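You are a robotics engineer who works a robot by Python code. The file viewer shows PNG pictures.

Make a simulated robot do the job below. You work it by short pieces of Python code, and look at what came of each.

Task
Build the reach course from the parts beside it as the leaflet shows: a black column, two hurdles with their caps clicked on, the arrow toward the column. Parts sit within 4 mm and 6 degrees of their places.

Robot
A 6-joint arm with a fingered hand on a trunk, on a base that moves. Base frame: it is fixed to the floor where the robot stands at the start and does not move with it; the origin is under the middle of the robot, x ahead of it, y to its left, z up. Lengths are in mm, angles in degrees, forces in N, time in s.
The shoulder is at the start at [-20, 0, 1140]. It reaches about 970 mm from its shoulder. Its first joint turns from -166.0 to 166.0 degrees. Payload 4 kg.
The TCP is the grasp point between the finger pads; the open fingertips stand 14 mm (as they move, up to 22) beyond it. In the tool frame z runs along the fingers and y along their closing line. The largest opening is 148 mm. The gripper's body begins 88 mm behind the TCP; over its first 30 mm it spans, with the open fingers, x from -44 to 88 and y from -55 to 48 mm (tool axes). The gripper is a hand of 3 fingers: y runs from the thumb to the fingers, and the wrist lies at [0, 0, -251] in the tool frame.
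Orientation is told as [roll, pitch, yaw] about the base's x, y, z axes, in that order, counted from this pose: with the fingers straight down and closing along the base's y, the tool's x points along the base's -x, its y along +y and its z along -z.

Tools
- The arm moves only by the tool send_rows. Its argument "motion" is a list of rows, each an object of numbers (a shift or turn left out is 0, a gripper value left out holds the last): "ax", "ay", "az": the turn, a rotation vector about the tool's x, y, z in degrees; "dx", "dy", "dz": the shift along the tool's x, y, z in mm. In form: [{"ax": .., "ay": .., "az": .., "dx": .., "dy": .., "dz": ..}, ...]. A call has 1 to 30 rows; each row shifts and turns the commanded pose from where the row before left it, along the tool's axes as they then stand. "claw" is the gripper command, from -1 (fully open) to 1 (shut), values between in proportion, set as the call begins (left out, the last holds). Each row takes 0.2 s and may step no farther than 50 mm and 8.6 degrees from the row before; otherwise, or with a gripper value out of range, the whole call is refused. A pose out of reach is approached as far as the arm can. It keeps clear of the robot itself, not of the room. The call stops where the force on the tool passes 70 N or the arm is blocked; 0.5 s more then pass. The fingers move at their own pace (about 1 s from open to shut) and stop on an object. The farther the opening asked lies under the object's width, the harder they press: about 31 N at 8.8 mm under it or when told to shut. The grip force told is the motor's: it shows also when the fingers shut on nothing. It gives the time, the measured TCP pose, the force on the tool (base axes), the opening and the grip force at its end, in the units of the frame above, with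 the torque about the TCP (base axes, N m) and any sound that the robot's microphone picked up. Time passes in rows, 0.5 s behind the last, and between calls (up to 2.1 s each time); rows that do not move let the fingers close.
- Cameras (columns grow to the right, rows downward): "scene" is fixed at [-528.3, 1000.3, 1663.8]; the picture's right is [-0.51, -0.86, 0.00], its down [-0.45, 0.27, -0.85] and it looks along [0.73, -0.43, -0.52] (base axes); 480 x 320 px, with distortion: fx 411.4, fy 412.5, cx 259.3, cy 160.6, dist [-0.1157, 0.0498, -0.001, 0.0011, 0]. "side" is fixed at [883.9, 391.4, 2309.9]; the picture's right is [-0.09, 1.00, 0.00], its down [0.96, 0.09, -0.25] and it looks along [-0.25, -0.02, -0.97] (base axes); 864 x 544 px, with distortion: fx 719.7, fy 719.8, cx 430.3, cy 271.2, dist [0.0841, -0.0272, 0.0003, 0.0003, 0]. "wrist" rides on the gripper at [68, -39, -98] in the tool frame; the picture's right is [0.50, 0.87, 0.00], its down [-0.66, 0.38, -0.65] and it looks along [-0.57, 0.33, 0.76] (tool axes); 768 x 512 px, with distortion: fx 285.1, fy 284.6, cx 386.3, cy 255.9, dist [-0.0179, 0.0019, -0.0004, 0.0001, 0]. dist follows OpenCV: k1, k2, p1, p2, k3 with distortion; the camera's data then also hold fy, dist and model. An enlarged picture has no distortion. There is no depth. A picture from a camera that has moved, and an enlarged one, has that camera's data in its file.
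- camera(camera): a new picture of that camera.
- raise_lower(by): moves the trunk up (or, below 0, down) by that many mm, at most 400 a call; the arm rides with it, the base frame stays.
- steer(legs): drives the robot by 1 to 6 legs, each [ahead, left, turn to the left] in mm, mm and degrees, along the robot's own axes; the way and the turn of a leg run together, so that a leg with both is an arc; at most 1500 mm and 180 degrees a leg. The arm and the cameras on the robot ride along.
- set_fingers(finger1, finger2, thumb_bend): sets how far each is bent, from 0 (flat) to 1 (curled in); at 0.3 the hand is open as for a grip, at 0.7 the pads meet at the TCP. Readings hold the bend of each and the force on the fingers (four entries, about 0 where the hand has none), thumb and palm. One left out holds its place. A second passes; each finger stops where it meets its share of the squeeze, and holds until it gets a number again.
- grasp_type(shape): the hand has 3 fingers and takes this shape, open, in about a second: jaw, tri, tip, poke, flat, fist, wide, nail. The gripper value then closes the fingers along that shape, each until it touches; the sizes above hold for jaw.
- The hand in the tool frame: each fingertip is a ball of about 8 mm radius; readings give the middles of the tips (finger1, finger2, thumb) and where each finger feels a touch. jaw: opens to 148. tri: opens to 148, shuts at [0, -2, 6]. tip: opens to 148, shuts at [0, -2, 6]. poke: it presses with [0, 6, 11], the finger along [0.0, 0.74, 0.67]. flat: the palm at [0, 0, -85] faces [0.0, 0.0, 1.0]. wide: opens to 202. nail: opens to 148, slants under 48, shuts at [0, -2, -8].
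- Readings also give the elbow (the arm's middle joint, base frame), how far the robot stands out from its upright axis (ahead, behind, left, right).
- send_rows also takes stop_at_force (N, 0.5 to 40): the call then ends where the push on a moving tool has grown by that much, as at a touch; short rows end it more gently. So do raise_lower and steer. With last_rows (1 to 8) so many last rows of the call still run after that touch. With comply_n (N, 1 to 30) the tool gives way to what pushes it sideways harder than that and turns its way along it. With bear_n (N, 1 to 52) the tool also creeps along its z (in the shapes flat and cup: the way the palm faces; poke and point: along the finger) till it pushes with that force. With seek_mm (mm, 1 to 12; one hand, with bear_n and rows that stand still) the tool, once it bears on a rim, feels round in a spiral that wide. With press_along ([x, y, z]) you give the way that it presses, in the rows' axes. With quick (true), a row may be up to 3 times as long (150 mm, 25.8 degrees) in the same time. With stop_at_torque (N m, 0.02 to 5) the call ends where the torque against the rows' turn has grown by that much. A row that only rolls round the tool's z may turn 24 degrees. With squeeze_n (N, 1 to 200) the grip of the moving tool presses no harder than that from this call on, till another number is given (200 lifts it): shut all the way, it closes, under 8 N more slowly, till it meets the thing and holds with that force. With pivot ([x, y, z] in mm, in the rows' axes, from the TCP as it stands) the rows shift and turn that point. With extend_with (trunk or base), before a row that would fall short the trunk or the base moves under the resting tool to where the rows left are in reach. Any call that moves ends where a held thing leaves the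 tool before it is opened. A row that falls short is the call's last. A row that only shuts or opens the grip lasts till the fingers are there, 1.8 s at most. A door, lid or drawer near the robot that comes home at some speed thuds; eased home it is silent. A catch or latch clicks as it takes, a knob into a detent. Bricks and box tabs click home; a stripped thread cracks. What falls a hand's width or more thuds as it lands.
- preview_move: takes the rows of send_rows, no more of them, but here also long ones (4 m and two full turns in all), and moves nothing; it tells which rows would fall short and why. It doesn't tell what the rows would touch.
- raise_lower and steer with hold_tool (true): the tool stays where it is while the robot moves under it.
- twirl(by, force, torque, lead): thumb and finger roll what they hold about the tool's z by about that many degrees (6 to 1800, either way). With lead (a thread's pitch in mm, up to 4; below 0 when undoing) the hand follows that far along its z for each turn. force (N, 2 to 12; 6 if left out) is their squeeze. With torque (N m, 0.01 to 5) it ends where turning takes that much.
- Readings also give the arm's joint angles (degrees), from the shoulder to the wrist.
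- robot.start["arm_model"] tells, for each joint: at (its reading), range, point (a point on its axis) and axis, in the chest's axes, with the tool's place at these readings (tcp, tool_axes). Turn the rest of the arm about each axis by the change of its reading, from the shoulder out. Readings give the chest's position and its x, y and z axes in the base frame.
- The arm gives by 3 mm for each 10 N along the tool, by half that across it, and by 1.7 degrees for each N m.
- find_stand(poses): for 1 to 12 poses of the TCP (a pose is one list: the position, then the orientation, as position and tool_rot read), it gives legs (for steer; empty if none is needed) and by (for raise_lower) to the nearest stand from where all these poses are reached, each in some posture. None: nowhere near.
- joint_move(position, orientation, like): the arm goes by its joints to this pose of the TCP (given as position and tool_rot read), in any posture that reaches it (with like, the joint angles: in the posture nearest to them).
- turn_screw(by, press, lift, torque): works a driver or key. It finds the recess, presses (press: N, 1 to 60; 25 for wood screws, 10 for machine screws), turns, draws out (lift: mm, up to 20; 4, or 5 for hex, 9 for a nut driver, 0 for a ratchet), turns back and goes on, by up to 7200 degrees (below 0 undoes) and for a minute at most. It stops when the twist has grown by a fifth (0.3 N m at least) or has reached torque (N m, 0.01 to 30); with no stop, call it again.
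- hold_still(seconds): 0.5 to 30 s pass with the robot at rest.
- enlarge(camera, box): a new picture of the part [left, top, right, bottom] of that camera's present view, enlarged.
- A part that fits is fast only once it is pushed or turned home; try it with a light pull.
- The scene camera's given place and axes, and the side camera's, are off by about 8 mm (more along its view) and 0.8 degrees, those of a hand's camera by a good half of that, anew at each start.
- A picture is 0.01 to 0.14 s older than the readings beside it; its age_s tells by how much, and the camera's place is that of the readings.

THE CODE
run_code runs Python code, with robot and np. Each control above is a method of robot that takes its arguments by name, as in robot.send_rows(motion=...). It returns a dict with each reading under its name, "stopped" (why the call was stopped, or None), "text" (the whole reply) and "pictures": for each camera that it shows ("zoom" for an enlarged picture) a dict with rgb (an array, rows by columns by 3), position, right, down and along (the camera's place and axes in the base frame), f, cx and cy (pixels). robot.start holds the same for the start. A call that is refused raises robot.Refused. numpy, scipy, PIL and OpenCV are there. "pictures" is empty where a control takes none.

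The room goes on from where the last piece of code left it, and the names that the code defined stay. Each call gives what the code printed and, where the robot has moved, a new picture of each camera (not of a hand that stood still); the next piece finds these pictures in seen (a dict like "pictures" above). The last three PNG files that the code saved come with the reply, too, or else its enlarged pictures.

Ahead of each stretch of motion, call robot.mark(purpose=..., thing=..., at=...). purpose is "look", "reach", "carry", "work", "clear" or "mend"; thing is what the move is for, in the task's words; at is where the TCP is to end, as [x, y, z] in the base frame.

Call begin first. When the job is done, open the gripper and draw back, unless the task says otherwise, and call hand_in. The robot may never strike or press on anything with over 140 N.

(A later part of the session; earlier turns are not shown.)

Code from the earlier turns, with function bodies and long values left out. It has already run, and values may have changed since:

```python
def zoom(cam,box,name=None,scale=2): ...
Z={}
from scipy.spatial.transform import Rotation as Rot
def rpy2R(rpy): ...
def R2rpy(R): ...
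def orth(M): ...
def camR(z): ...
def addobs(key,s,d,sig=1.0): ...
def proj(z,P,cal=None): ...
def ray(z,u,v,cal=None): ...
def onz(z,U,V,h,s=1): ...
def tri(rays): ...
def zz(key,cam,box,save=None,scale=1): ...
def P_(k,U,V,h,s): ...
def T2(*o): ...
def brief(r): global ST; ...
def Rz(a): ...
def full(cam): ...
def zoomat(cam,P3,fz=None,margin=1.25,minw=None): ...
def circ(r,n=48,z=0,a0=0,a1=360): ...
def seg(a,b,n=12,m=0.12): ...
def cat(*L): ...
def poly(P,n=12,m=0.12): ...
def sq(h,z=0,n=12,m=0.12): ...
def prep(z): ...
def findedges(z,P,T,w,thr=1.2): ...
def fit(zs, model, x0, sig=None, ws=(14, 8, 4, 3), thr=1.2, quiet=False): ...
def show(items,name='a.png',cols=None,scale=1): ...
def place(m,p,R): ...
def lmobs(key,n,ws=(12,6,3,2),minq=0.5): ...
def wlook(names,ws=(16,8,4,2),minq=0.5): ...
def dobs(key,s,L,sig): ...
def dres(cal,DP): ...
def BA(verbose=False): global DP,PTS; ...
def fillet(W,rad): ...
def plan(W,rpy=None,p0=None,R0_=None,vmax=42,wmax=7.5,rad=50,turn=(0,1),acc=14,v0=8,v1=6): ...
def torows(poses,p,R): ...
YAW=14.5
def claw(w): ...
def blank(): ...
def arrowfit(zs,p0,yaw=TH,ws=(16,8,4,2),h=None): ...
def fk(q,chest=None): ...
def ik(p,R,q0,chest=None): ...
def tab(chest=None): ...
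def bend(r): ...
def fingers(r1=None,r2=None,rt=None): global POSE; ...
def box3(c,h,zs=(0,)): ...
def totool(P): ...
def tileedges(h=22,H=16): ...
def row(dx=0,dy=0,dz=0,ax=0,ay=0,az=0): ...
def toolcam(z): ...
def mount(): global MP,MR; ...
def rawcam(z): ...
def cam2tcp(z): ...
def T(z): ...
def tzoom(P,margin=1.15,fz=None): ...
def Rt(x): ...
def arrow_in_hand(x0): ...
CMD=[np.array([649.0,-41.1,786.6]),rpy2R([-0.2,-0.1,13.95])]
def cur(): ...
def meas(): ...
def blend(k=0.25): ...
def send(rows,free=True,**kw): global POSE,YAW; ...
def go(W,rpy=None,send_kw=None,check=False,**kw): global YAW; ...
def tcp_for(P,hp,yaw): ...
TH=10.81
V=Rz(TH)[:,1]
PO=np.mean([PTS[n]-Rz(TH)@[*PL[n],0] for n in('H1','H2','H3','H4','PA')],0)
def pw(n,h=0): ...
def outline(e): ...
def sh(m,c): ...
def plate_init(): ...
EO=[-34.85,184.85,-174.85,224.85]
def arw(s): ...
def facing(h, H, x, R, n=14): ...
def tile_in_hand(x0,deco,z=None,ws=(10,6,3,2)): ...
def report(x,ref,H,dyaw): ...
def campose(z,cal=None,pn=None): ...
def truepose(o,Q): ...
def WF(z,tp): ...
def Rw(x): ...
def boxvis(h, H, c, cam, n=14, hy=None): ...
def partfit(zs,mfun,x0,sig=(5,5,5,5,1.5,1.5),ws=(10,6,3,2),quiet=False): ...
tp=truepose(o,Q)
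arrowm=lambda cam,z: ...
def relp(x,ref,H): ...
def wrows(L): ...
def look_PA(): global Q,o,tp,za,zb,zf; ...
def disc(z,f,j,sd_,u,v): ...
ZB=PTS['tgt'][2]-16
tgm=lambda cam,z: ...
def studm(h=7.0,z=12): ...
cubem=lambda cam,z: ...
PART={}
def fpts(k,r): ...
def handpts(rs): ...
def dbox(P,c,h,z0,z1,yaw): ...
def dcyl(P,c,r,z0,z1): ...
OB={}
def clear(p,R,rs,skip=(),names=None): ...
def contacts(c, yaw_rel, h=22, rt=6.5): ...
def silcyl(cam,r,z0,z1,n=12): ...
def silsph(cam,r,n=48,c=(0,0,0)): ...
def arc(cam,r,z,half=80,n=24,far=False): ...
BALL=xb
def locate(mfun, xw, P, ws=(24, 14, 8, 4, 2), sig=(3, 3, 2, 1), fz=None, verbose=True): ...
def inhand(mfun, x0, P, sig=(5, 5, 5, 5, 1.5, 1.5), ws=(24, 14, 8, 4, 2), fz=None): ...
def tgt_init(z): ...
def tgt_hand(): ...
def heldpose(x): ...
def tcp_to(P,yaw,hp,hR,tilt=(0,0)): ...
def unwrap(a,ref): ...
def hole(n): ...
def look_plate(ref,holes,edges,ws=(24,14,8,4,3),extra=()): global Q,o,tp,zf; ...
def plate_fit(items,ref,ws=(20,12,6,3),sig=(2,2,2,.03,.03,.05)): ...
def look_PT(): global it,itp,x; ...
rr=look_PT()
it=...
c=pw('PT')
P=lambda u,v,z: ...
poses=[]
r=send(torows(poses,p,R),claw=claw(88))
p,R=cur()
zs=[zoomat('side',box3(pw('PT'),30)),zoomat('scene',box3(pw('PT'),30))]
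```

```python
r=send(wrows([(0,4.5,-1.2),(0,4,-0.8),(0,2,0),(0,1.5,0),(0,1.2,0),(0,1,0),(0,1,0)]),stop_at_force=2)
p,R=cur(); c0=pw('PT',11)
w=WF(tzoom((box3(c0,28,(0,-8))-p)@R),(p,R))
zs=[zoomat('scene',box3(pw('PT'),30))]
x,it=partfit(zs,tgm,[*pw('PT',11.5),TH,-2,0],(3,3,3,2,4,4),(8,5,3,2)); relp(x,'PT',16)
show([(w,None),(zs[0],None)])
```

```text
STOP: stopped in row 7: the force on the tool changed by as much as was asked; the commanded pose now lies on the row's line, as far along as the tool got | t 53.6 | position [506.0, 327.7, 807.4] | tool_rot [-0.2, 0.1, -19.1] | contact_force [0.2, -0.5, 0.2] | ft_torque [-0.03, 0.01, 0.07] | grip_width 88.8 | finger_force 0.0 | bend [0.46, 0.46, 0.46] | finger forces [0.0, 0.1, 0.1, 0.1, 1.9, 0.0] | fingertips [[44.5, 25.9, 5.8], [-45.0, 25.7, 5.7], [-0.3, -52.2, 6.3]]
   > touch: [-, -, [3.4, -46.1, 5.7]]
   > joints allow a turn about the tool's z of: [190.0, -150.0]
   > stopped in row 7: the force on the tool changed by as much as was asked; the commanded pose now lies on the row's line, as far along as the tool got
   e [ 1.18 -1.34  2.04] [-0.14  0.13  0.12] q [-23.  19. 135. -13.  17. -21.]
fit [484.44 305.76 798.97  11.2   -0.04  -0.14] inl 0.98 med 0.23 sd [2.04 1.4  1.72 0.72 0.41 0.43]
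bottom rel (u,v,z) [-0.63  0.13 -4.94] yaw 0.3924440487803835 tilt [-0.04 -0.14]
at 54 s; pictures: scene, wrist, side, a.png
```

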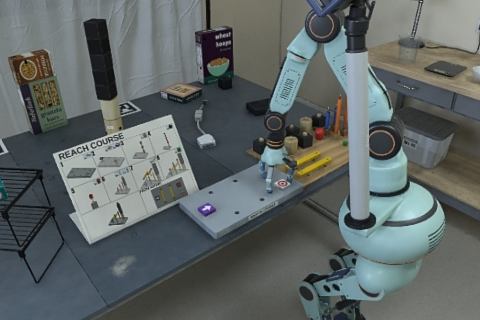

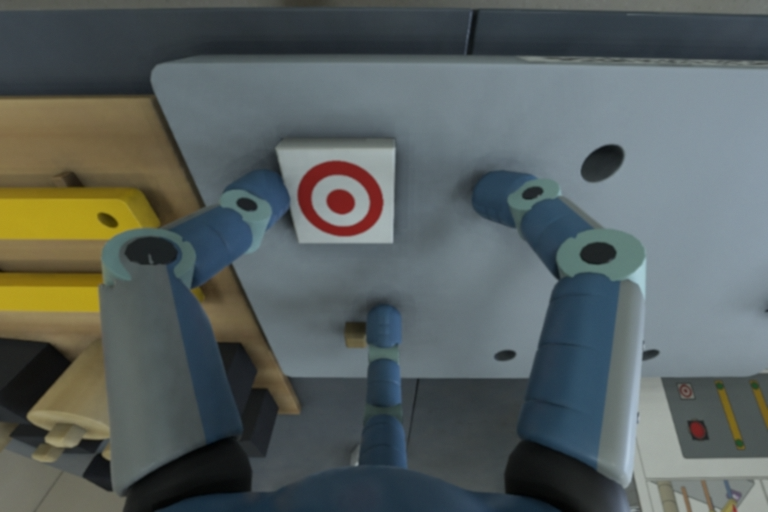

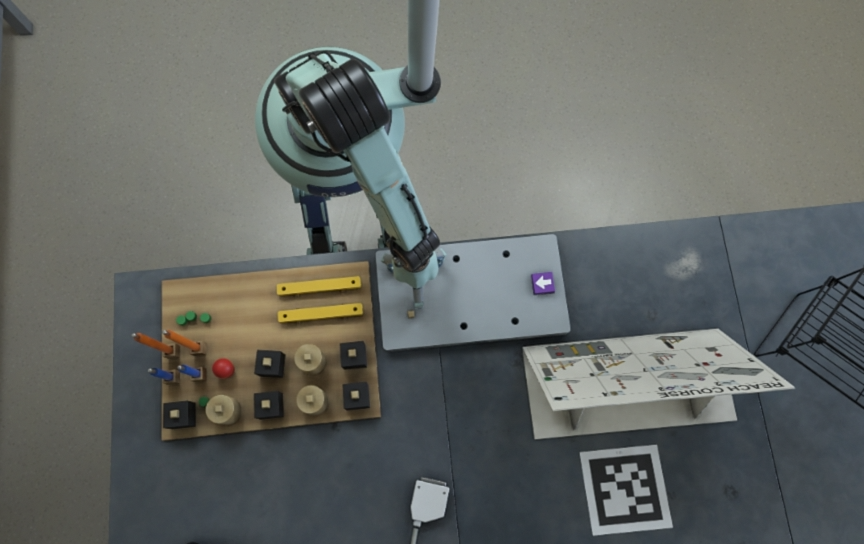

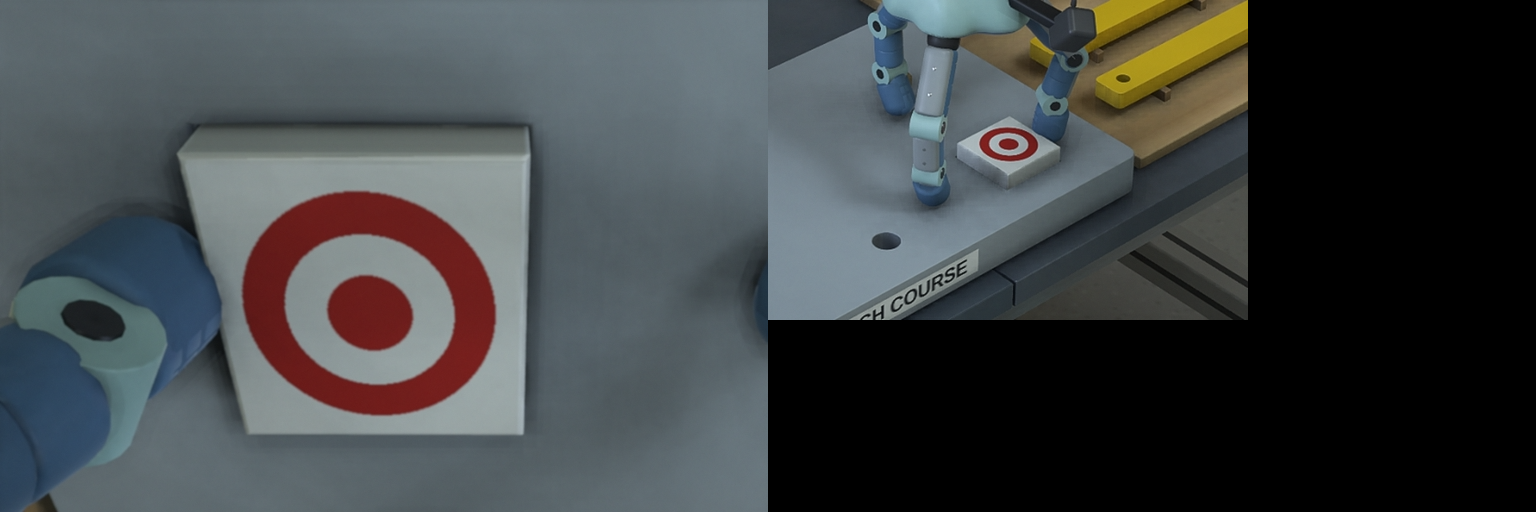

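```python
zq=zoomat('side',box3(PART['K2'][:3],60))
c=onz(zq,*proj(zq,PART['K2'][:3]),ZB+50)
PART['K2'],it=partfit([zq],cubem,[*(c+[3,4,0]),TH-3,0,0],sig=(5,5,.01,8,.01,.01),ws=(20,12,6,3,2))
zb=zoomat('side',box3(BALL[:3],40))
xb=fit([zb,zoomat('scene',box3(BALL[:3],40))],lambda x,z:place(silsph(campose(z)[0]-x[:3],x[3]),x[:3],np.eye(3)),[*BALL[:3],21.5],ws=(16,10,6,3,2))
BALL=xb
OB['K2']=lambda P,c=PART['K2']:np.minimum(dbox(P,c,25,ZB,ZB+50,c[3]),dbox(P,c,8,ZB,ZB+62,c[3]))
OB['ball']=lambda P,c=BALL[:3]:np.minimum(np.linalg.norm(P-c,axis=1)-21.8,dcyl(P,c,17,ZB,ZB+25))
def scan(c,z,rs,skip,yaws=range(-180,71,10)):
    print(' '.join('%d:%.0f%s'%(y,*clear(np.array([c[0],c[1],z]),rpy2R([0,0,y]),rs,skip)) for y in yaws))
scan(PTS['W2t'],ZB+49,[41]*3,['W2'])
scan(PTS['W3t'],ZB+49,[41]*3,['W2','W3'])
scan(PTS['W1t'],ZB+49,[41]*3,['W2','W3','W1'])
show(it+[(zb,place(silsph(campose(zb)[0]-xb[:3],xb[3]),xb[:3],np.eye(3))[0])])
```

```text
fit [715.43  41.56 817.29   1.46  -0.    -0.  ] inl 0.93 med 0.35 sd [0.07 0.06 0.01 0.23 0.01 0.01]
fit [733.57 -52.81 798.41  20.81] inl 0.89 med 0.36 sd [0.1  0.13 0.27 0.07]
-180:10K4 -170:9W3 -160:0W3 -150:-6W3 -140:-9W3 -130:-7W3 -120:-2K2 -110:-1K2 -100:1K2 -90:4K2 -80:8K2 -70:6K4 -60:4K4 -50:3K4 -40:0W3 -30:-6W3 -20:-9W3 -10:-7W3 0:-1W3 10:4K2 20:6K2 30:9K2 40:10K4 50:6K4 60:4K4 70:3K4
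-180:10K5 -170:9K5 -160:10K5 -150:12K5 -140:10K3 -130:6K3 -120:4K3 -110:4K3 -100:4K3 -90:6K3 -80:9K3 -70:6K5 -60:4K5 -50:4K5 -40:4K5 -30:6K5 -20:9K5 -10:13K3 0:10K3 10:10K3 20:10K3 30:12K3 40:10K5 50:6K5 60:4K5 70:4K5
-180:10K3 -170:9K3 -160:10K3 -150:12K3 -140:10K1 -130:6K1 -120:4K1 -110:4K1 -100:4K1 -90:6K1 -80:9K1 -70:6K3 -60:4K3 -50:3K3 -40:4K3 -30:6K3 -20:9K3 -10:13K1 0:9b2 10:1b2 20:-0b2 30:7b2 40:9ball 50:6K3 60:4K3 70:3K3
at 54 s; pictures: a.png
```

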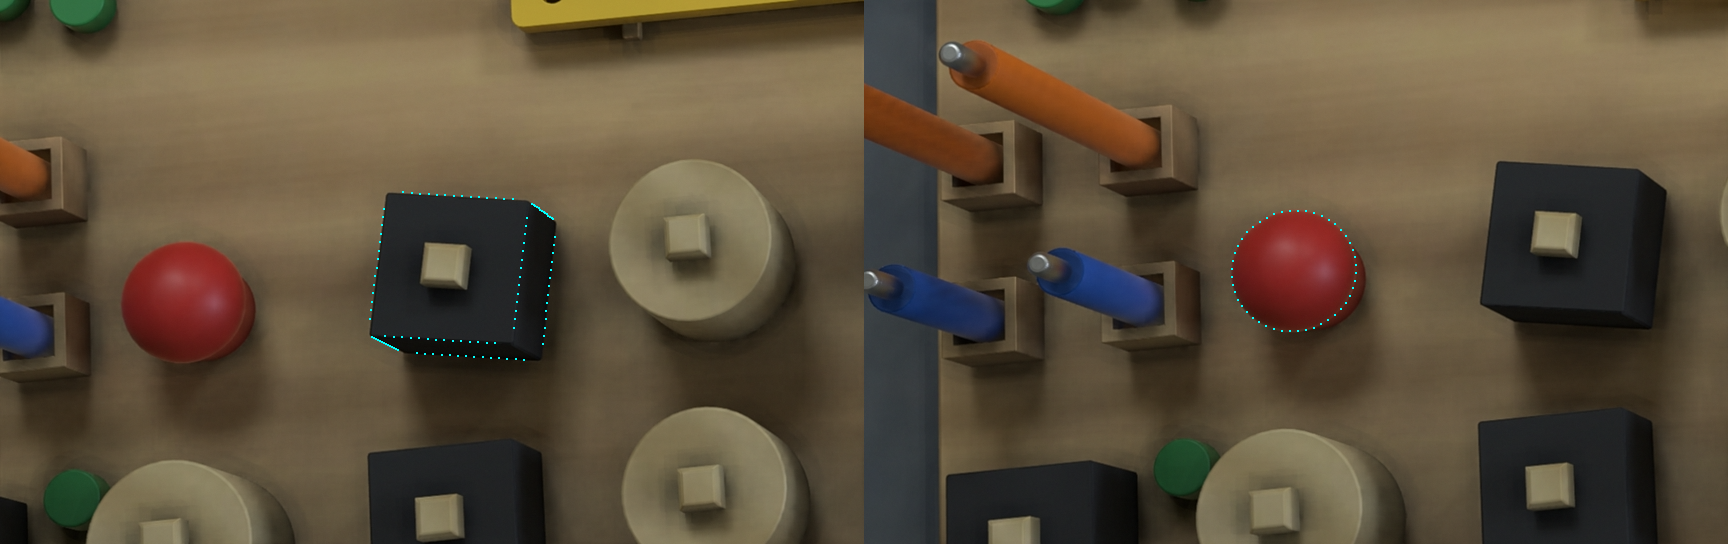

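```python
def up(m,dz): return m[0]+[0,0,dz],m[1]
def studvis(cam,n=6): return up(boxvis(8,11.7,1.6,cam-[0,0,11.7],n),11.7)
def cylm(cam,z=None,stud=True):
    L=[circ(27.6,60,-0.3),silcyl(cam,28,-2,-58,14)]
    if np.hypot(cam[0],cam[1])>32: L.append(arc(cam,27.8,-59.6,60,24))
    if stud: L.append(studvis(cam))
    return cat(*L)
def cubem(cam,z=None): return cat(boxvis(25,50,1.0,cam,18),studvis(cam))
for n in('W1','W2','W3'):
    c=PTS[n+'t'].copy();c[2]=ZB+60
    PART[n],it=partfit([Z['s2'] if n=='W1' else Z['s3'],Z['c2']],cylm,[*c,TH,0,0],sig=(3,3,3,3,.01,.01),ws=(4,3,2))
CMD[0]=np.array([504.8,327.9,806.6])
n='W2'; c=PART[n][:3]; YP=TH+30
robot.mark(purpose='reach',thing='first wooden cylinder',at=[round(c[0]),round(c[1]),round(ZB+49)])
p,_=cur()
r=go([p-5*V+[0,0,3],p-8*V+[0,0,75],[c[0]-10,c[1]+10,885],[c[0],c[1],ZB+60+26]],[0,0,YP],dict(claw=claw(70)),turn=(0.15,0.85),rad=[3,45,25],v0=4)
def check_part(n,mfun,H,ws=(24,14,8,4,2)):
    xw=PART[n]; x,w,Pm=locate(mfun,xw,box3(xw,30,(12,-H*.6)),ws=ws,sig=(4,4,1,2)); print('seen - known',x[:3]-xw[:3],'yaw',x[3]); return x,w,Pm
x,w,Pm=check_part(n,cylm,60); show([(w,Pm)])
```

```text
fit [816.86 -36.76 826.49  10.72  -0.    -0.  ] inl 0.79 med 0.45 sd [0.06 0.1  0.24 1.33 0.01 0.01]
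fit [699.48 124.54 826.74  12.43  -0.    -0.  ] inl 0.74 med 0.54 sd [0.07 0.09 0.19 2.51 0.01 0.01]
fit [783.02 140.35 826.54  11.59  -0.    -0.  ] inl 0.80 med 0.50 sd [0.07 0.08 0.2  2.39 0.01 0.01]
13 rows STOP: None | t 56.7 | position [699.8, 124.0, 853.3] | tool_rot [-0.1, -0.5, 40.6] | contact_force [0.6, 0.1, 0.4] | ft_torque [-0.01, -0.01, -0.01] | grip_width 70.0 | finger_force 0.0 | bend [0.51, 0.51, 0.51] | finger forces [0.0, 0.1, 0.1, 0.0, 0.0, 0.0] | fingertips [[37.0, 20.9, 5.9], [-36.9, 21.5, 5.7], [-0.6, -42.9, 5.9]]
   > joints allow a turn about the tool's z of: [300.0, -40.0]
   e [ 0.32 -0.54  0.01] [ 0.25 -0.44 -0.21] q [  14.   23.  111.    4.   36. -134.]
fit [698.93 124.33 828.11  11.71] inl 0.67 med 0.47 sd [0.06 0.09 0.16 1.15]
seen - known [-0.55 -0.21  1.37] yaw 11.71152544080522
at 57 s; pictures: scene, wrist, side, a.png
```

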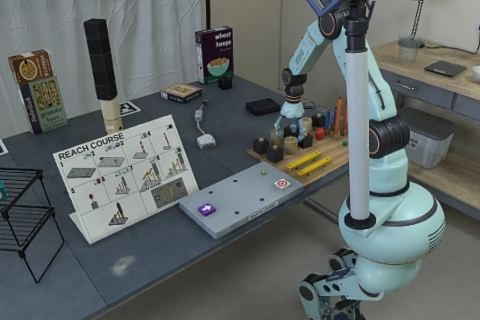

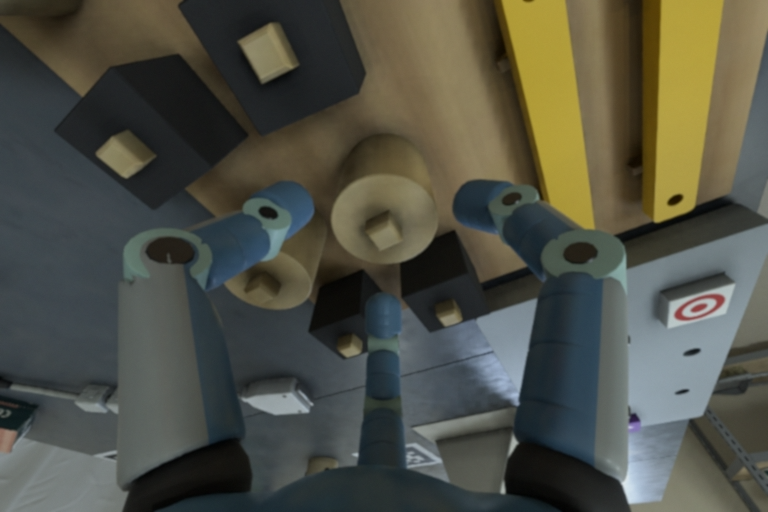

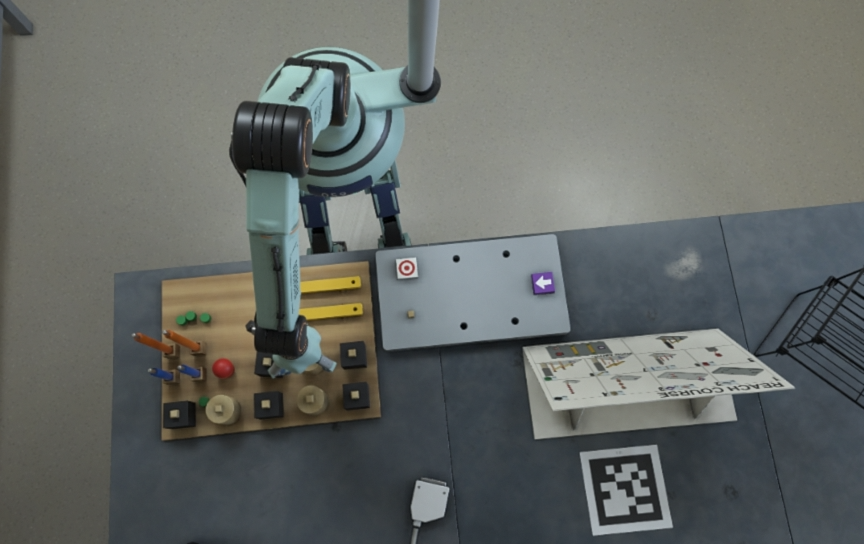

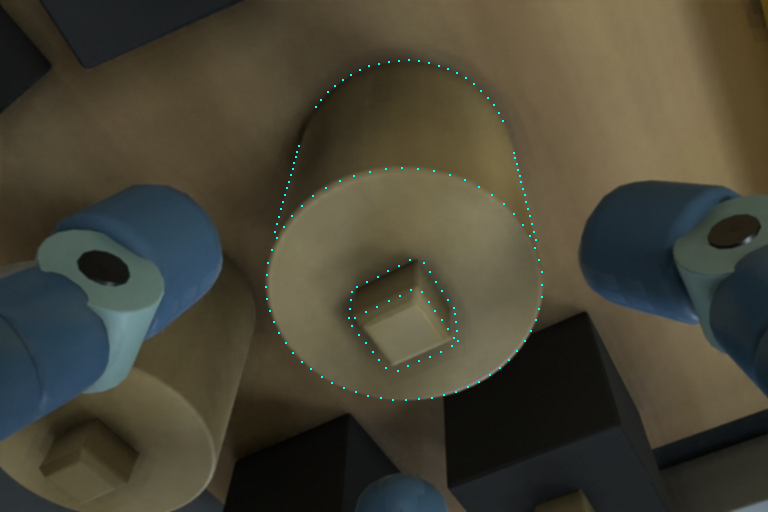

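```python
def studvis(cam,n=6,s=None):
    h,H,c,cz=s if s is not None else STUD
    # square stud with a chamfered top: outline that the camera sees
    top=[(-(h-c),-(h-c),H),((h-c),-(h-c),H),((h-c),(h-c),H),(-(h-c),(h-c),H)];mid=[(-h,-h,H-cz),(h,-h,H-cz),(h,h,H-cz),(-h,h,H-cz)];bot=[(-h,-h,0),(h,-h,0),(h,h,0),(-h,h,0)]
    nr=[(0,-1),(1,0),(0,1),(-1,0)];L=[];vis=[]
    for i,(a,b) in enumerate(nr):
        d=a*cam[0]+b*cam[1];j=(i+1)%4;side=d>8;vis.append(side);ch=(d-8)*2+(cam[2]-10)*1.5>0
        if side: L.append(seg(bot[i],bot[j],n,.2))
        elif ch: L.append(seg(mid[i],mid[j],n,.2))
        else: L.append(seg(top[i],top[j],n,.2))
    for i in range(4):
        if vis[i]!=vis[i-1]: L.append(seg(bot[i],mid[i],4,.2))
    return cat(*L)
STUD=[7.5,11.5,1.3,2.0]
zs_=[Z['s3'],Z['c2'],Z['w2'],Z['w1_W2t']]; c=PART['K4']
xs=fit(zs_,lambda s,z:place(studvis((campose(z)[0]-c[:3])@Rz(TH),6,s[:4]),c[:3]+[s[4],s[5],0],Rz(TH)),STUD+[0,0],[1,1,.5,.5,1,1],ws=(5,3,2))
STUD=list(xs[:4])
show([(z,place(studvis((campose(z)[0]-c[:3])@Rz(TH)),c[:3]+[xs[4],xs[5],0],Rz(TH))[0]) for z in zs_[2:]])
g=x[:3]+[0,0,-11.5]
r=go([g],[0,0,YP],vmax=14)
r=send([row()]*2,claw=1,squeeze_n=15)
```

```text
fit [ 6.94 11.93  1.38  2.01 -0.11  0.05] inl 0.96 med 0.19 sd [0.06 0.3  0.32 0.32 0.07 0.09]
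3 rows STOP: None | t 57.7 | position [699.3, 122.9, 815.6] | tool_rot [0.0, -0.2, 40.7] | contact_force [1.4, -0.5, -0.2] | ft_torque [0.01, 0.01, -0.01] | grip_width 70.0 | finger_force 0.0 | bend [0.51, 0.51, 0.51] | finger forces [0.1, 0.0, 0.0, 0.0, 0.0, 0.1] | fingertips [[37.0, 20.9, 5.9], [-36.9, 21.5, 5.7], [-0.6, -42.9, 5.9]]
   > joints allow a turn about the tool's z of: [300.0, -40.0]
   e [ 0.37 -1.43 -1.01] [ 0.13 -0.15 -0.11] q [  14.   28.  111.    5.   31. -134.]
STOP: None | t 59.1 | position [699.3, 122.9, 815.8] | tool_rot [-0.1, -0.2, 40.7] | contact_force [-0.4, 0.4, 0.2] | ft_torque [-0.01, -0.01, 0.01] | grip_width 50.5 | finger_force 14.3 | bend [0.56, 0.57, 0.56] | finger forces [11.9, 12.7, 0.0, 0.1, 12.4, 0.1] | fingertips [[29.6, 16.3, 6.0], [-28.0, 17.3, 5.8], [-0.6, -33.0, 5.9]]
   > mean force: [0.23, -0.09, 0.3]
   > touch: [[24.9, 14.2, 6.0], [-23.2, 15.2, 6.3], [0.9, -28.2, 6.4]]
   > joints allow a turn about the tool's z of: [300.0, -40.0]
   e [ 0.27 -1.07 -0.56] [ 0.02 -0.18 -0.08] q [  14.   28.  111.    5.   31. -134.]
at 59 s; pictures: scene, wrist, side, a.png
```

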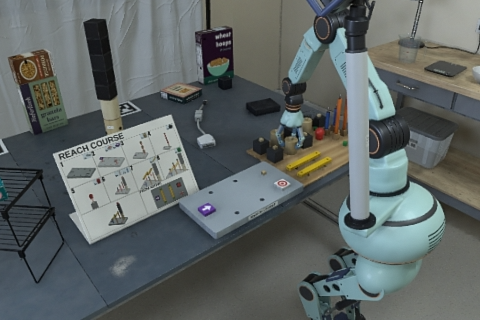

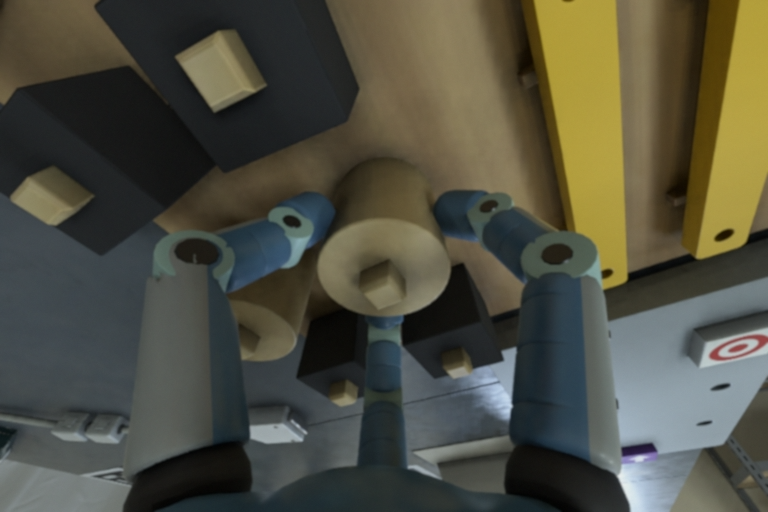

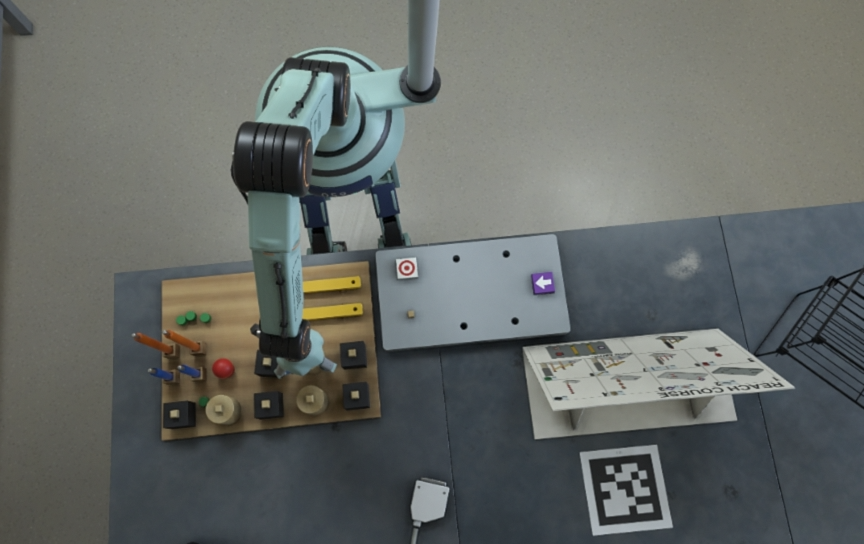

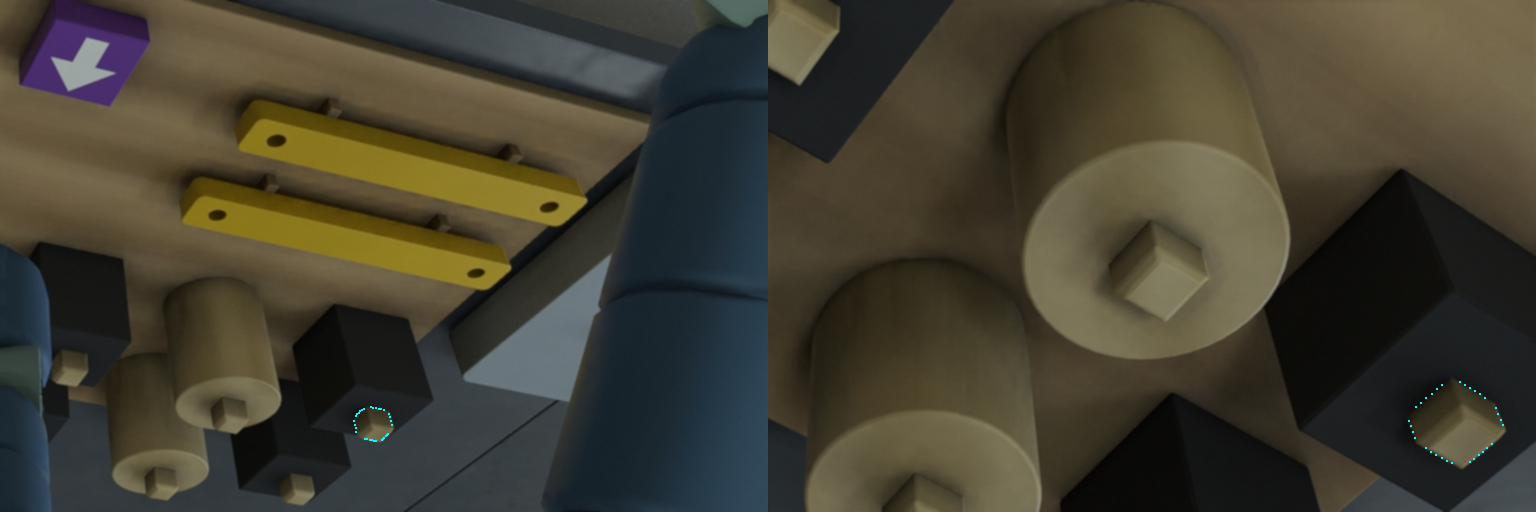

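```python
for k in('W2',): OB.pop(k)
p,R=cur(); c0=p+[0,0,11.5]
x,it=inhand(cylm,[*c0,TH,0,0],box3(c0,30,(12,-58)),sig=(3,3,3,1.5,1,1),ws=(16,10,5,3,2))
hp,hR=heldpose(x)
g,a=tcp_to(pw('stud',60+16),TH,hp,hR); print(g,a)
robot.mark(purpose='carry',thing='first wooden cylinder',at=[round(g[0]),round(g[1]),round(g[2]-16)])
r=go([p+[0,0,85],[g[0],g[1],900],g],a,turn=(0.3,0.9),rad=[35,35])
def look_stack(mfun,H,zbase,below=None,holes=('H1','H2','H4'),extra=()):
    # held part against the column's axis; below: (model, top height) of the part it goes on
    global x,it,tp,itp
    p,R=cur(); c0=p+R@hp; e=Rot.from_matrix(R@hR@Rz(-TH)).as_rotvec(degrees=True)
    fz=full('wrist'); w=WF(tzoom((box3(c0,30,(12,-H-12))-p)@R,1.05,fz),(p,R))
    zc=zoomat('scene',box3(c0,30,(12,-H-40)))
    return w,zc
w,zc=look_stack(cylm,60,0)
show([(w,None),(zc,None)],scale=1)
```

```text
fit [698.51 123.23 828.92  10.77   0.71  -0.04] inl 0.74 med 0.33 sd [0.05 0.11 0.11 0.95 0.1  0.13]
   in tool [  0.73   0.02 -12.71] yaw rel -29.990059800007657
[585.65 325.14 851.2 ] [-0.54  0.41 40.8 ]
11 rows STOP: None | t 61.8 | position [587.8, 323.9, 851.0] | tool_rot [-0.5, 0.4, 41.1] | contact_force [0.1, -0.3, -0.4] | ft_torque [0.0, -0.02, -0.01] | grip_width 50.6 | finger_force 14.9 | bend [0.56, 0.57, 0.56] | finger forces [13.1, 13.2, 0.0, 0.1, 13.3, 0.0] | fingertips [[29.6, 16.3, 6.0], [-28.3, 16.0, 6.1], [-0.6, -33.0, 5.9]]
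   > touch: [[23.7, 14.3, 5.5], [-23.1, 13.7, 6.9], [1.2, -27.4, 6.4]]
   > joints allow a turn about the tool's z of: [260.0, -70.0]
   e [ 2.15 -1.24 -0.2 ] [0.03 0.02 0.3 ] q [-16.  18. 122.  -7.  31. -95.]
at 62 s; pictures: scene, wrist, side, a.png
```

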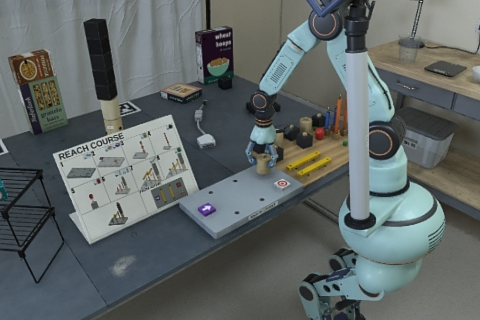

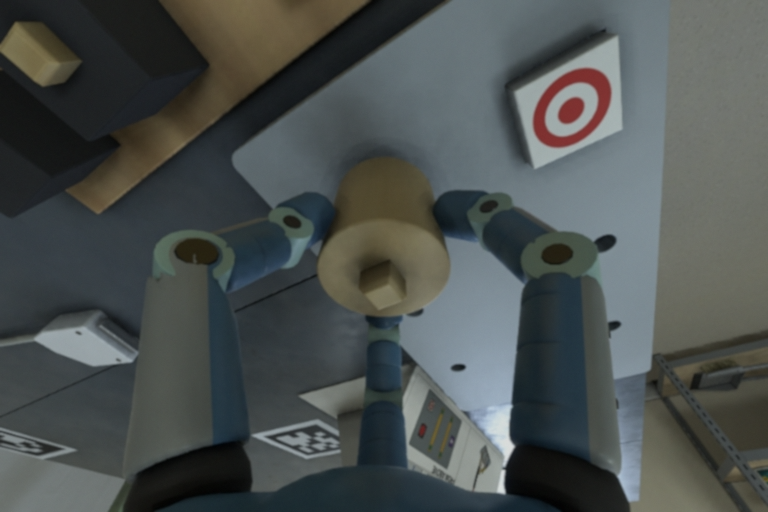

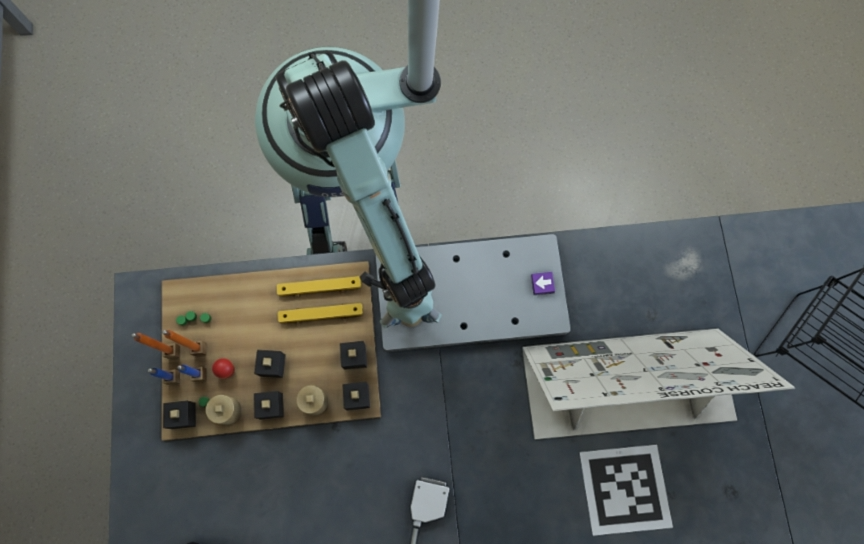

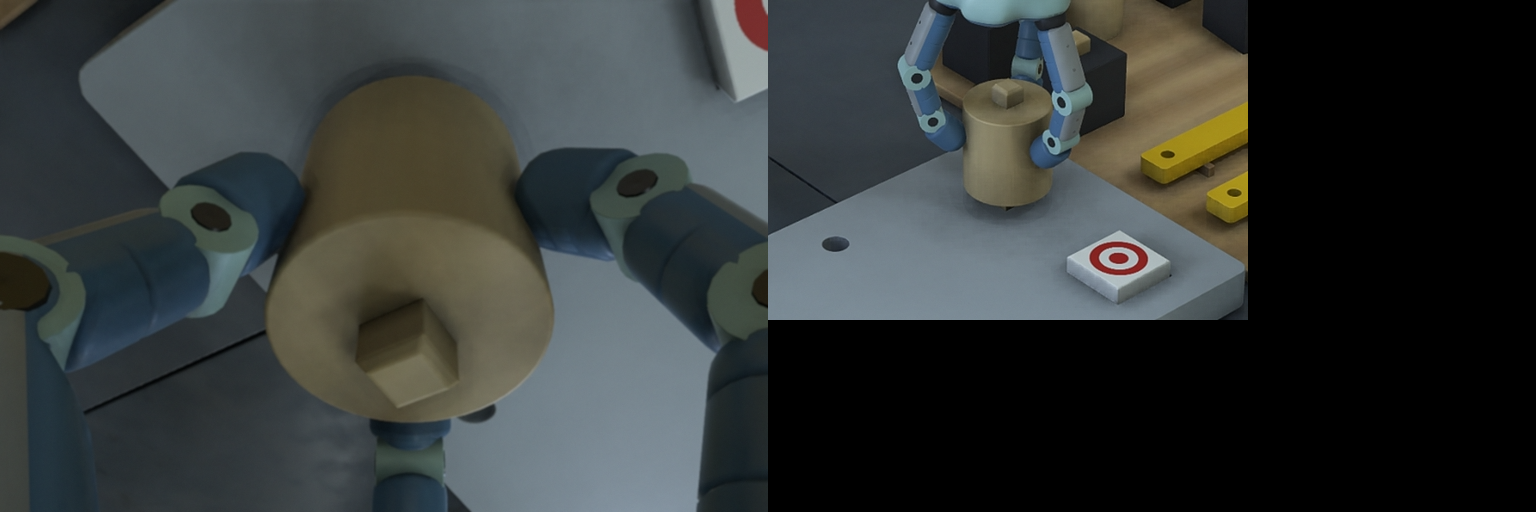

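```python
TG,_=partfit([zoomat('side',box3(pw('PT'),30)),zoomat('scene',box3(pw('PT'),30))],tgm,[*pw('PT',11),TH,0,0],(3,3,3,2,.01,.01),(5,3,2))
rings=cat(circ(17.6),circ(11.85),circ(5.95,24))
TGm=(rings[0]+(TG[:3]-PO)@Rz(TH),rings[1])
def heldfit(mfun,H,tp,fz,cams=('scene',),sig=(3,3,3,1.5,1,1),ws=(10,6,3,2),yaw0=None,wbox=None):
    yaw0=TH if yaw0 is None else yaw0
    c0=tp[0]+tp[1]@hp; e=Rot.from_matrix(tp[1]@hR@Rz(-yaw0)).as_rotvec(degrees=True)
    B=box3(c0,30,(12,-H)) if wbox is None else c0+wbox
    w=WF(tzoom((B-tp[0])@tp[1],1.05,fz),tp)
    zs=[w]+[zoomat(c_,B) for c_ in cams]
    return partfit(zs,mfun,[*c0,yaw0+e[2],e[0],e[1]],sig,ws)
fz,itp=look_plate('stud',['H4'],[],ws=(16,8,4,3),extra=[TGm,cat(seg((60,EO[2],0),(170,EO[2],0),20),seg((EO[1],-165,0),(EO[1],-130,0),10))])
x,it=heldfit(cylm,60,tp,fz); rr=relp(x,'stud',60)
x1,_=heldfit(cylm,60,tp,fz,cams=()); relp(x1,'stud',60)
show(it+itp[1:])
```

```text
fit [485.26 305.75 798.8   11.32   0.    -0.  ] inl 0.57 med 0.32 sd [0.12 0.1  0.12 0.6  0.01 0.01]
fit [-0.31  0.84 -1.64 -0.09  0.2   0.12] inl 0.81 med 0.22 sd [0.02 0.05 0.08 0.05 0.04 0.02]
true tcp [586.27 323.91 849.52] [-0.62  0.2  40.99] cmd [586.19 324.83 851.15]
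fit [585.85 323.84 862.18  10.17  -0.09   0.02] inl 0.77 med 0.37 sd [0.05 0.07 0.07 1.12 0.09 0.1 ]
bottom rel (u,v,z) [ 0.55 -1.21 14.27] yaw -0.6356460844447085 tilt [-0.09  0.02]
fit [585.83 323.98 862.02  10.73  -0.14  -0.01] inl 0.77 med 0.39 sd [0.06 0.11 0.11 1.01 0.12 0.11]
bottom rel (u,v,z) [ 0.57 -1.11 14.11] yaw -0.08078831617508975 tilt [-0.14 -0.01]
at 62 s; pictures: a.png
```

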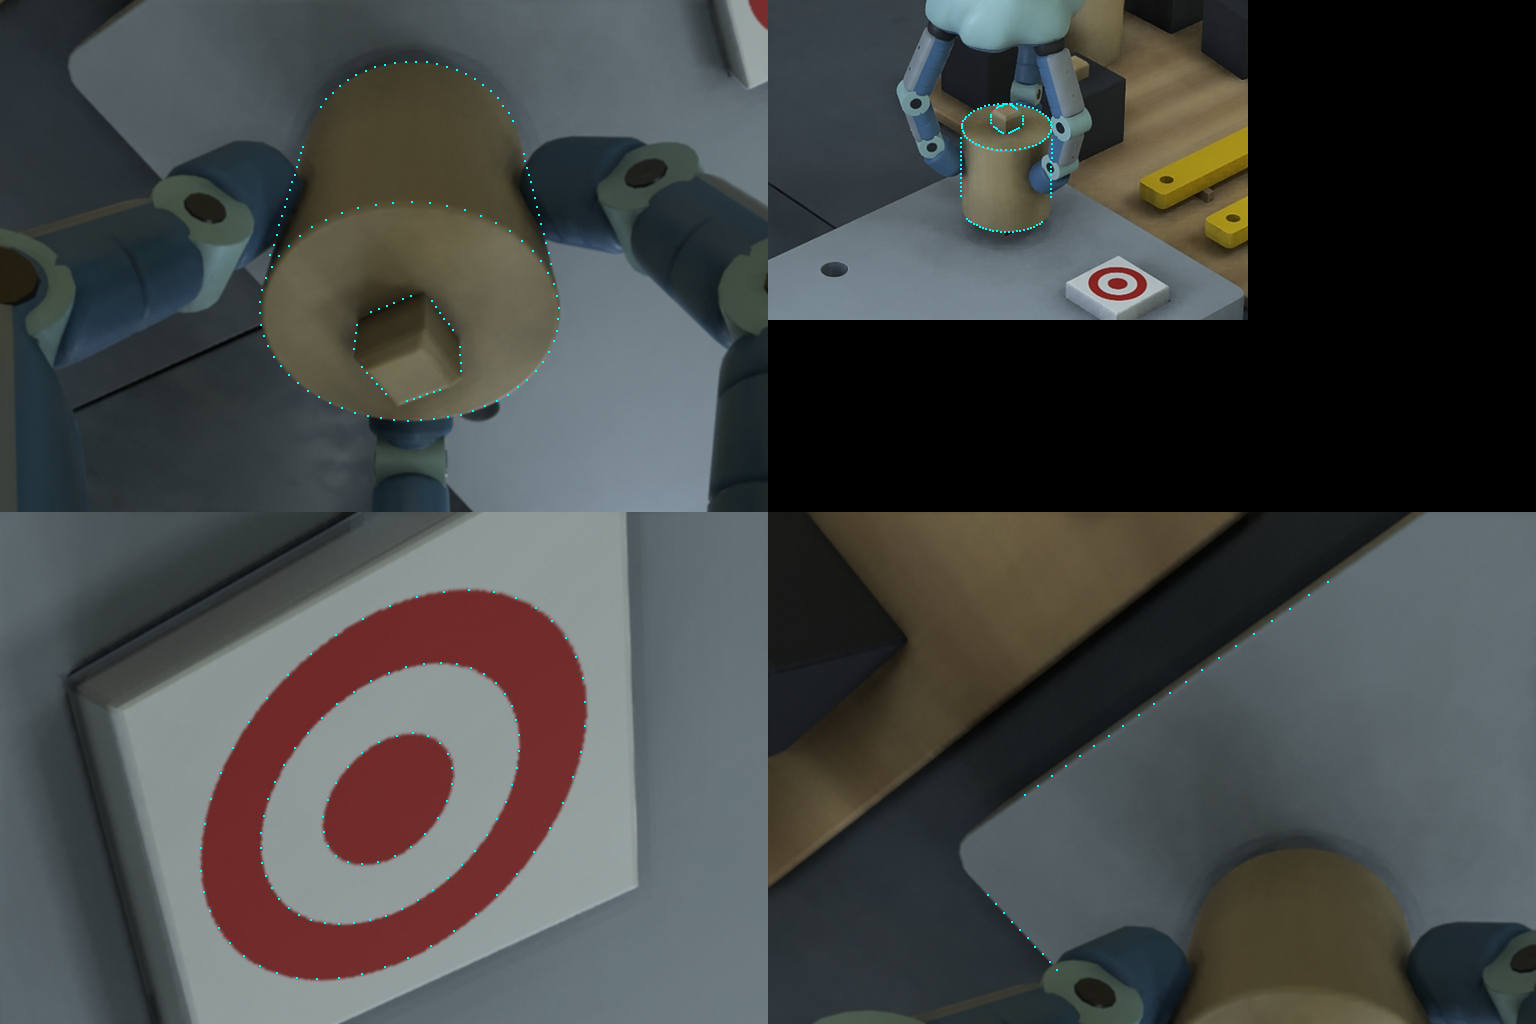

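```python
def sync():
    global hp,hR
    hp=(x[:3]-tp[0])@tp[1]; hR=tp[1].T@Rw(x[3:]); CMD[0]=tp[0].copy()
sync()
r=send(wrows([(-0.55,1.15,-0.8),(0,0,-2),(0,0,-3),(0,0,-3),(0,0,-3),(0,0,-2.5),(0,0,-2),(0,0,-1.5)]),stop_at_force=6)
fz,itp=look_plate('stud',['H4'],[],ws=(16,8,4,3),extra=[TGm,cat(seg((60,EO[2],0),(170,EO[2],0),20),seg((EO[1],-165,0),(EO[1],-130,0),10))])
x,it=heldfit(cylm,60,tp,fz); rr=relp(x,'stud',60); blank()
```

```text
STOP: stopped in row 8: the force on the tool changed by as much as was asked; the commanded pose now lies on the row's line, as far along as the tool got | t 64.0 | position [586.5, 325.6, 836.3] | tool_rot [-0.9, 0.2, 40.9] | contact_force [2.7, -3.0, 0.3] | ft_torque [0.0, -0.04, 0.01] | grip_width 50.9 | finger_force 14.7 | bend [0.57, 0.57, 0.56] | finger forces [12.6, 13.3, 0.0, 0.0, 15.6, 0.0] | fingertips [[29.6, 16.3, 5.2], [-28.3, 16.0, 6.1], [-0.6, -33.0, 5.9]]
   > touch: [[23.9, 12.6, 4.4], [-23.6, 13.4, 6.2], [-0.8, -28.5, 6.1]]
   > joints allow a turn about the tool's z of: [260.0, -80.0]
   > stopped in row 8: the force on the tool changed by as much as was asked; the commanded pose now lies on the row's line, as far along as the tool got
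   e [0.98 0.67 4.58] [-0.15 -0.4   0.03] q [-17.  20. 122.  -8.  28. -93.]
fit [-1.35 -1.22 -0.92 -0.    0.21  0.02] inl 0.79 med 0.23 sd [0.02 0.05 0.06 0.03 0.03 0.02]
true tcp [584.55 325.5  835.37] [-0.9  -0.01 40.93] cmd [586.5 325.6 836.3]
fit [584.51 325.15 848.02  10.13  -0.26  -0.5 ] inl 0.74 med 0.47 sd [0.05 0.08 0.08 0.92 0.11 0.12]
bottom rel (u,v,z) [-0.02  0.06  0.12] yaw -0.6767192464063054 tilt [-0.26 -0.5 ]
at 64 s; pictures: scene, wrist, side, a.png
```

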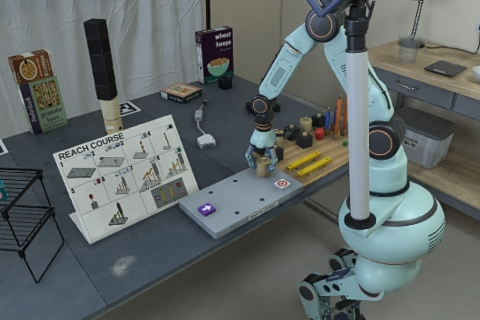

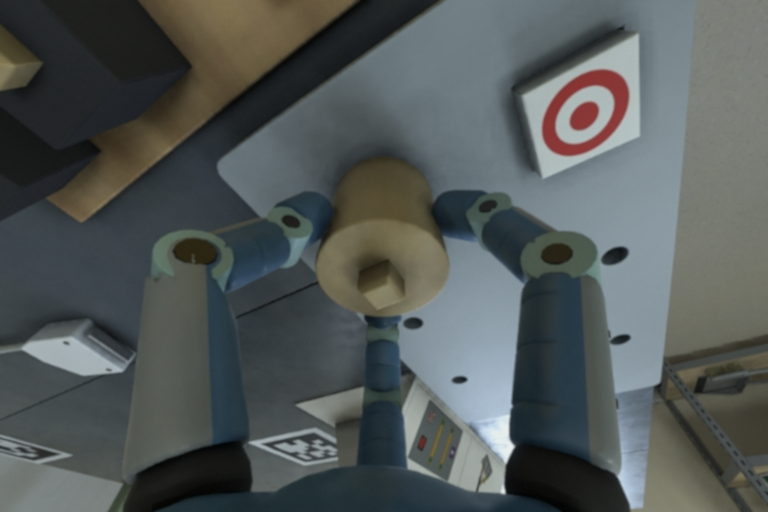

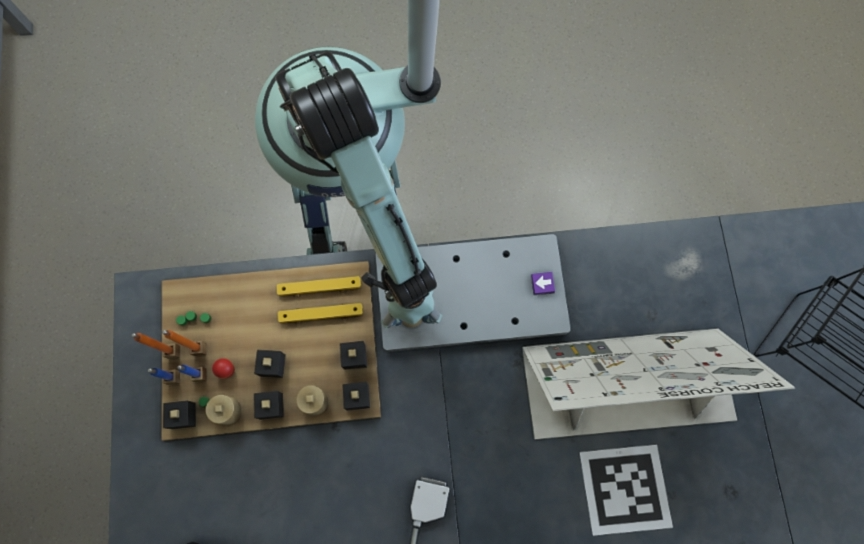

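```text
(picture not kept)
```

```python
CMD[0]=tp[0]+[-0.3,0.3,0.2]; CMD[1]=rpy2R([-0.7,0.3,40.9])
def release_and_go(W,rpy,width,hold=2,**kw):
    global YAW
    rows,poses,y=plan(W,rpy,**kw); rows=[row()]*hold+rows; assert len(rows)<=30,len(rows); YAW=y
    print(len(rows),'rows',end=' '); return send(rows,claw=claw(width))
n='W3'; c=PART[n][:3]; p,_=cur()
robot.mark(purpose='reach',thing='second wooden cylinder',at=[round(c[0]),round(c[1]),round(ZB+49)])
r=release_and_go([p+[0,0,65],[c[0]-15,c[1]+15,890],[c[0],c[1],ZB+60+26]],[0,0,YP],70,rad=[22,30],v0=6)
STK=[]
def measure_top(mfun,z,yaw=None):
    c=pw('stud',z) if not STK else np.r_[STK[-1][:2],PO[2]+z]
    xx,it=partfit([zoomat('side',box3(c,30,(12,-50))),zoomat('scene',box3(c,30,(12,-50)))],mfun,[*c,yaw or TH,0,0],(3,3,3,2,.3,.3),(8,5,3,2))
    print('top part',(xx[:3]-pw('stud'))@Rz(TH),'yaw',xx[3]-TH); STK.append(xx); return it
it=measure_top(cylm,60)
x,w,Pm=check_part(n,cylm,60); show([(w,Pm)]+it[:1])
```

```text
13 rows STOP: None | t 67.6 | position [783.7, 139.5, 851.2] | tool_rot [0.3, -0.1, 41.0] | contact_force [-0.7, 0.2, 0.1] | ft_torque [-0.03, -0.03, 0.01] | grip_width 70.1 | finger_force 0.0 | bend [0.51, 0.51, 0.51] | finger forces [0.0, 0.0, 0.1, 0.0, 0.0, 0.0] | fingertips [[37.1, 21.1, 6.1], [-37.0, 22.3, 6.1], [-0.2, -43.7, 5.7]]
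   > joints allow a turn about the tool's z of: [300.0, -40.0]
   e [ 0.68 -0.85 -2.09] [0.29 0.12 0.19] q [  13.   33.   91.    4.   46. -132.]
fit [584.49 325.14 847.92   8.19  -0.22   0.4 ] inl 0.83 med 0.45 sd [0.07 0.08 0.14 2.07 0.16 0.21]
top part [-0.51  0.42 60.01] yaw -2.624333240537837
fit [783.   140.12 829.15   9.7 ] inl 0.85 med 0.44 sd [0.05 0.1  0.15 1.9 ]
seen - known [-0.02 -0.23  2.61] yaw 9.698760946890966
at 68 s; pictures: scene, wrist, side, a.png
```

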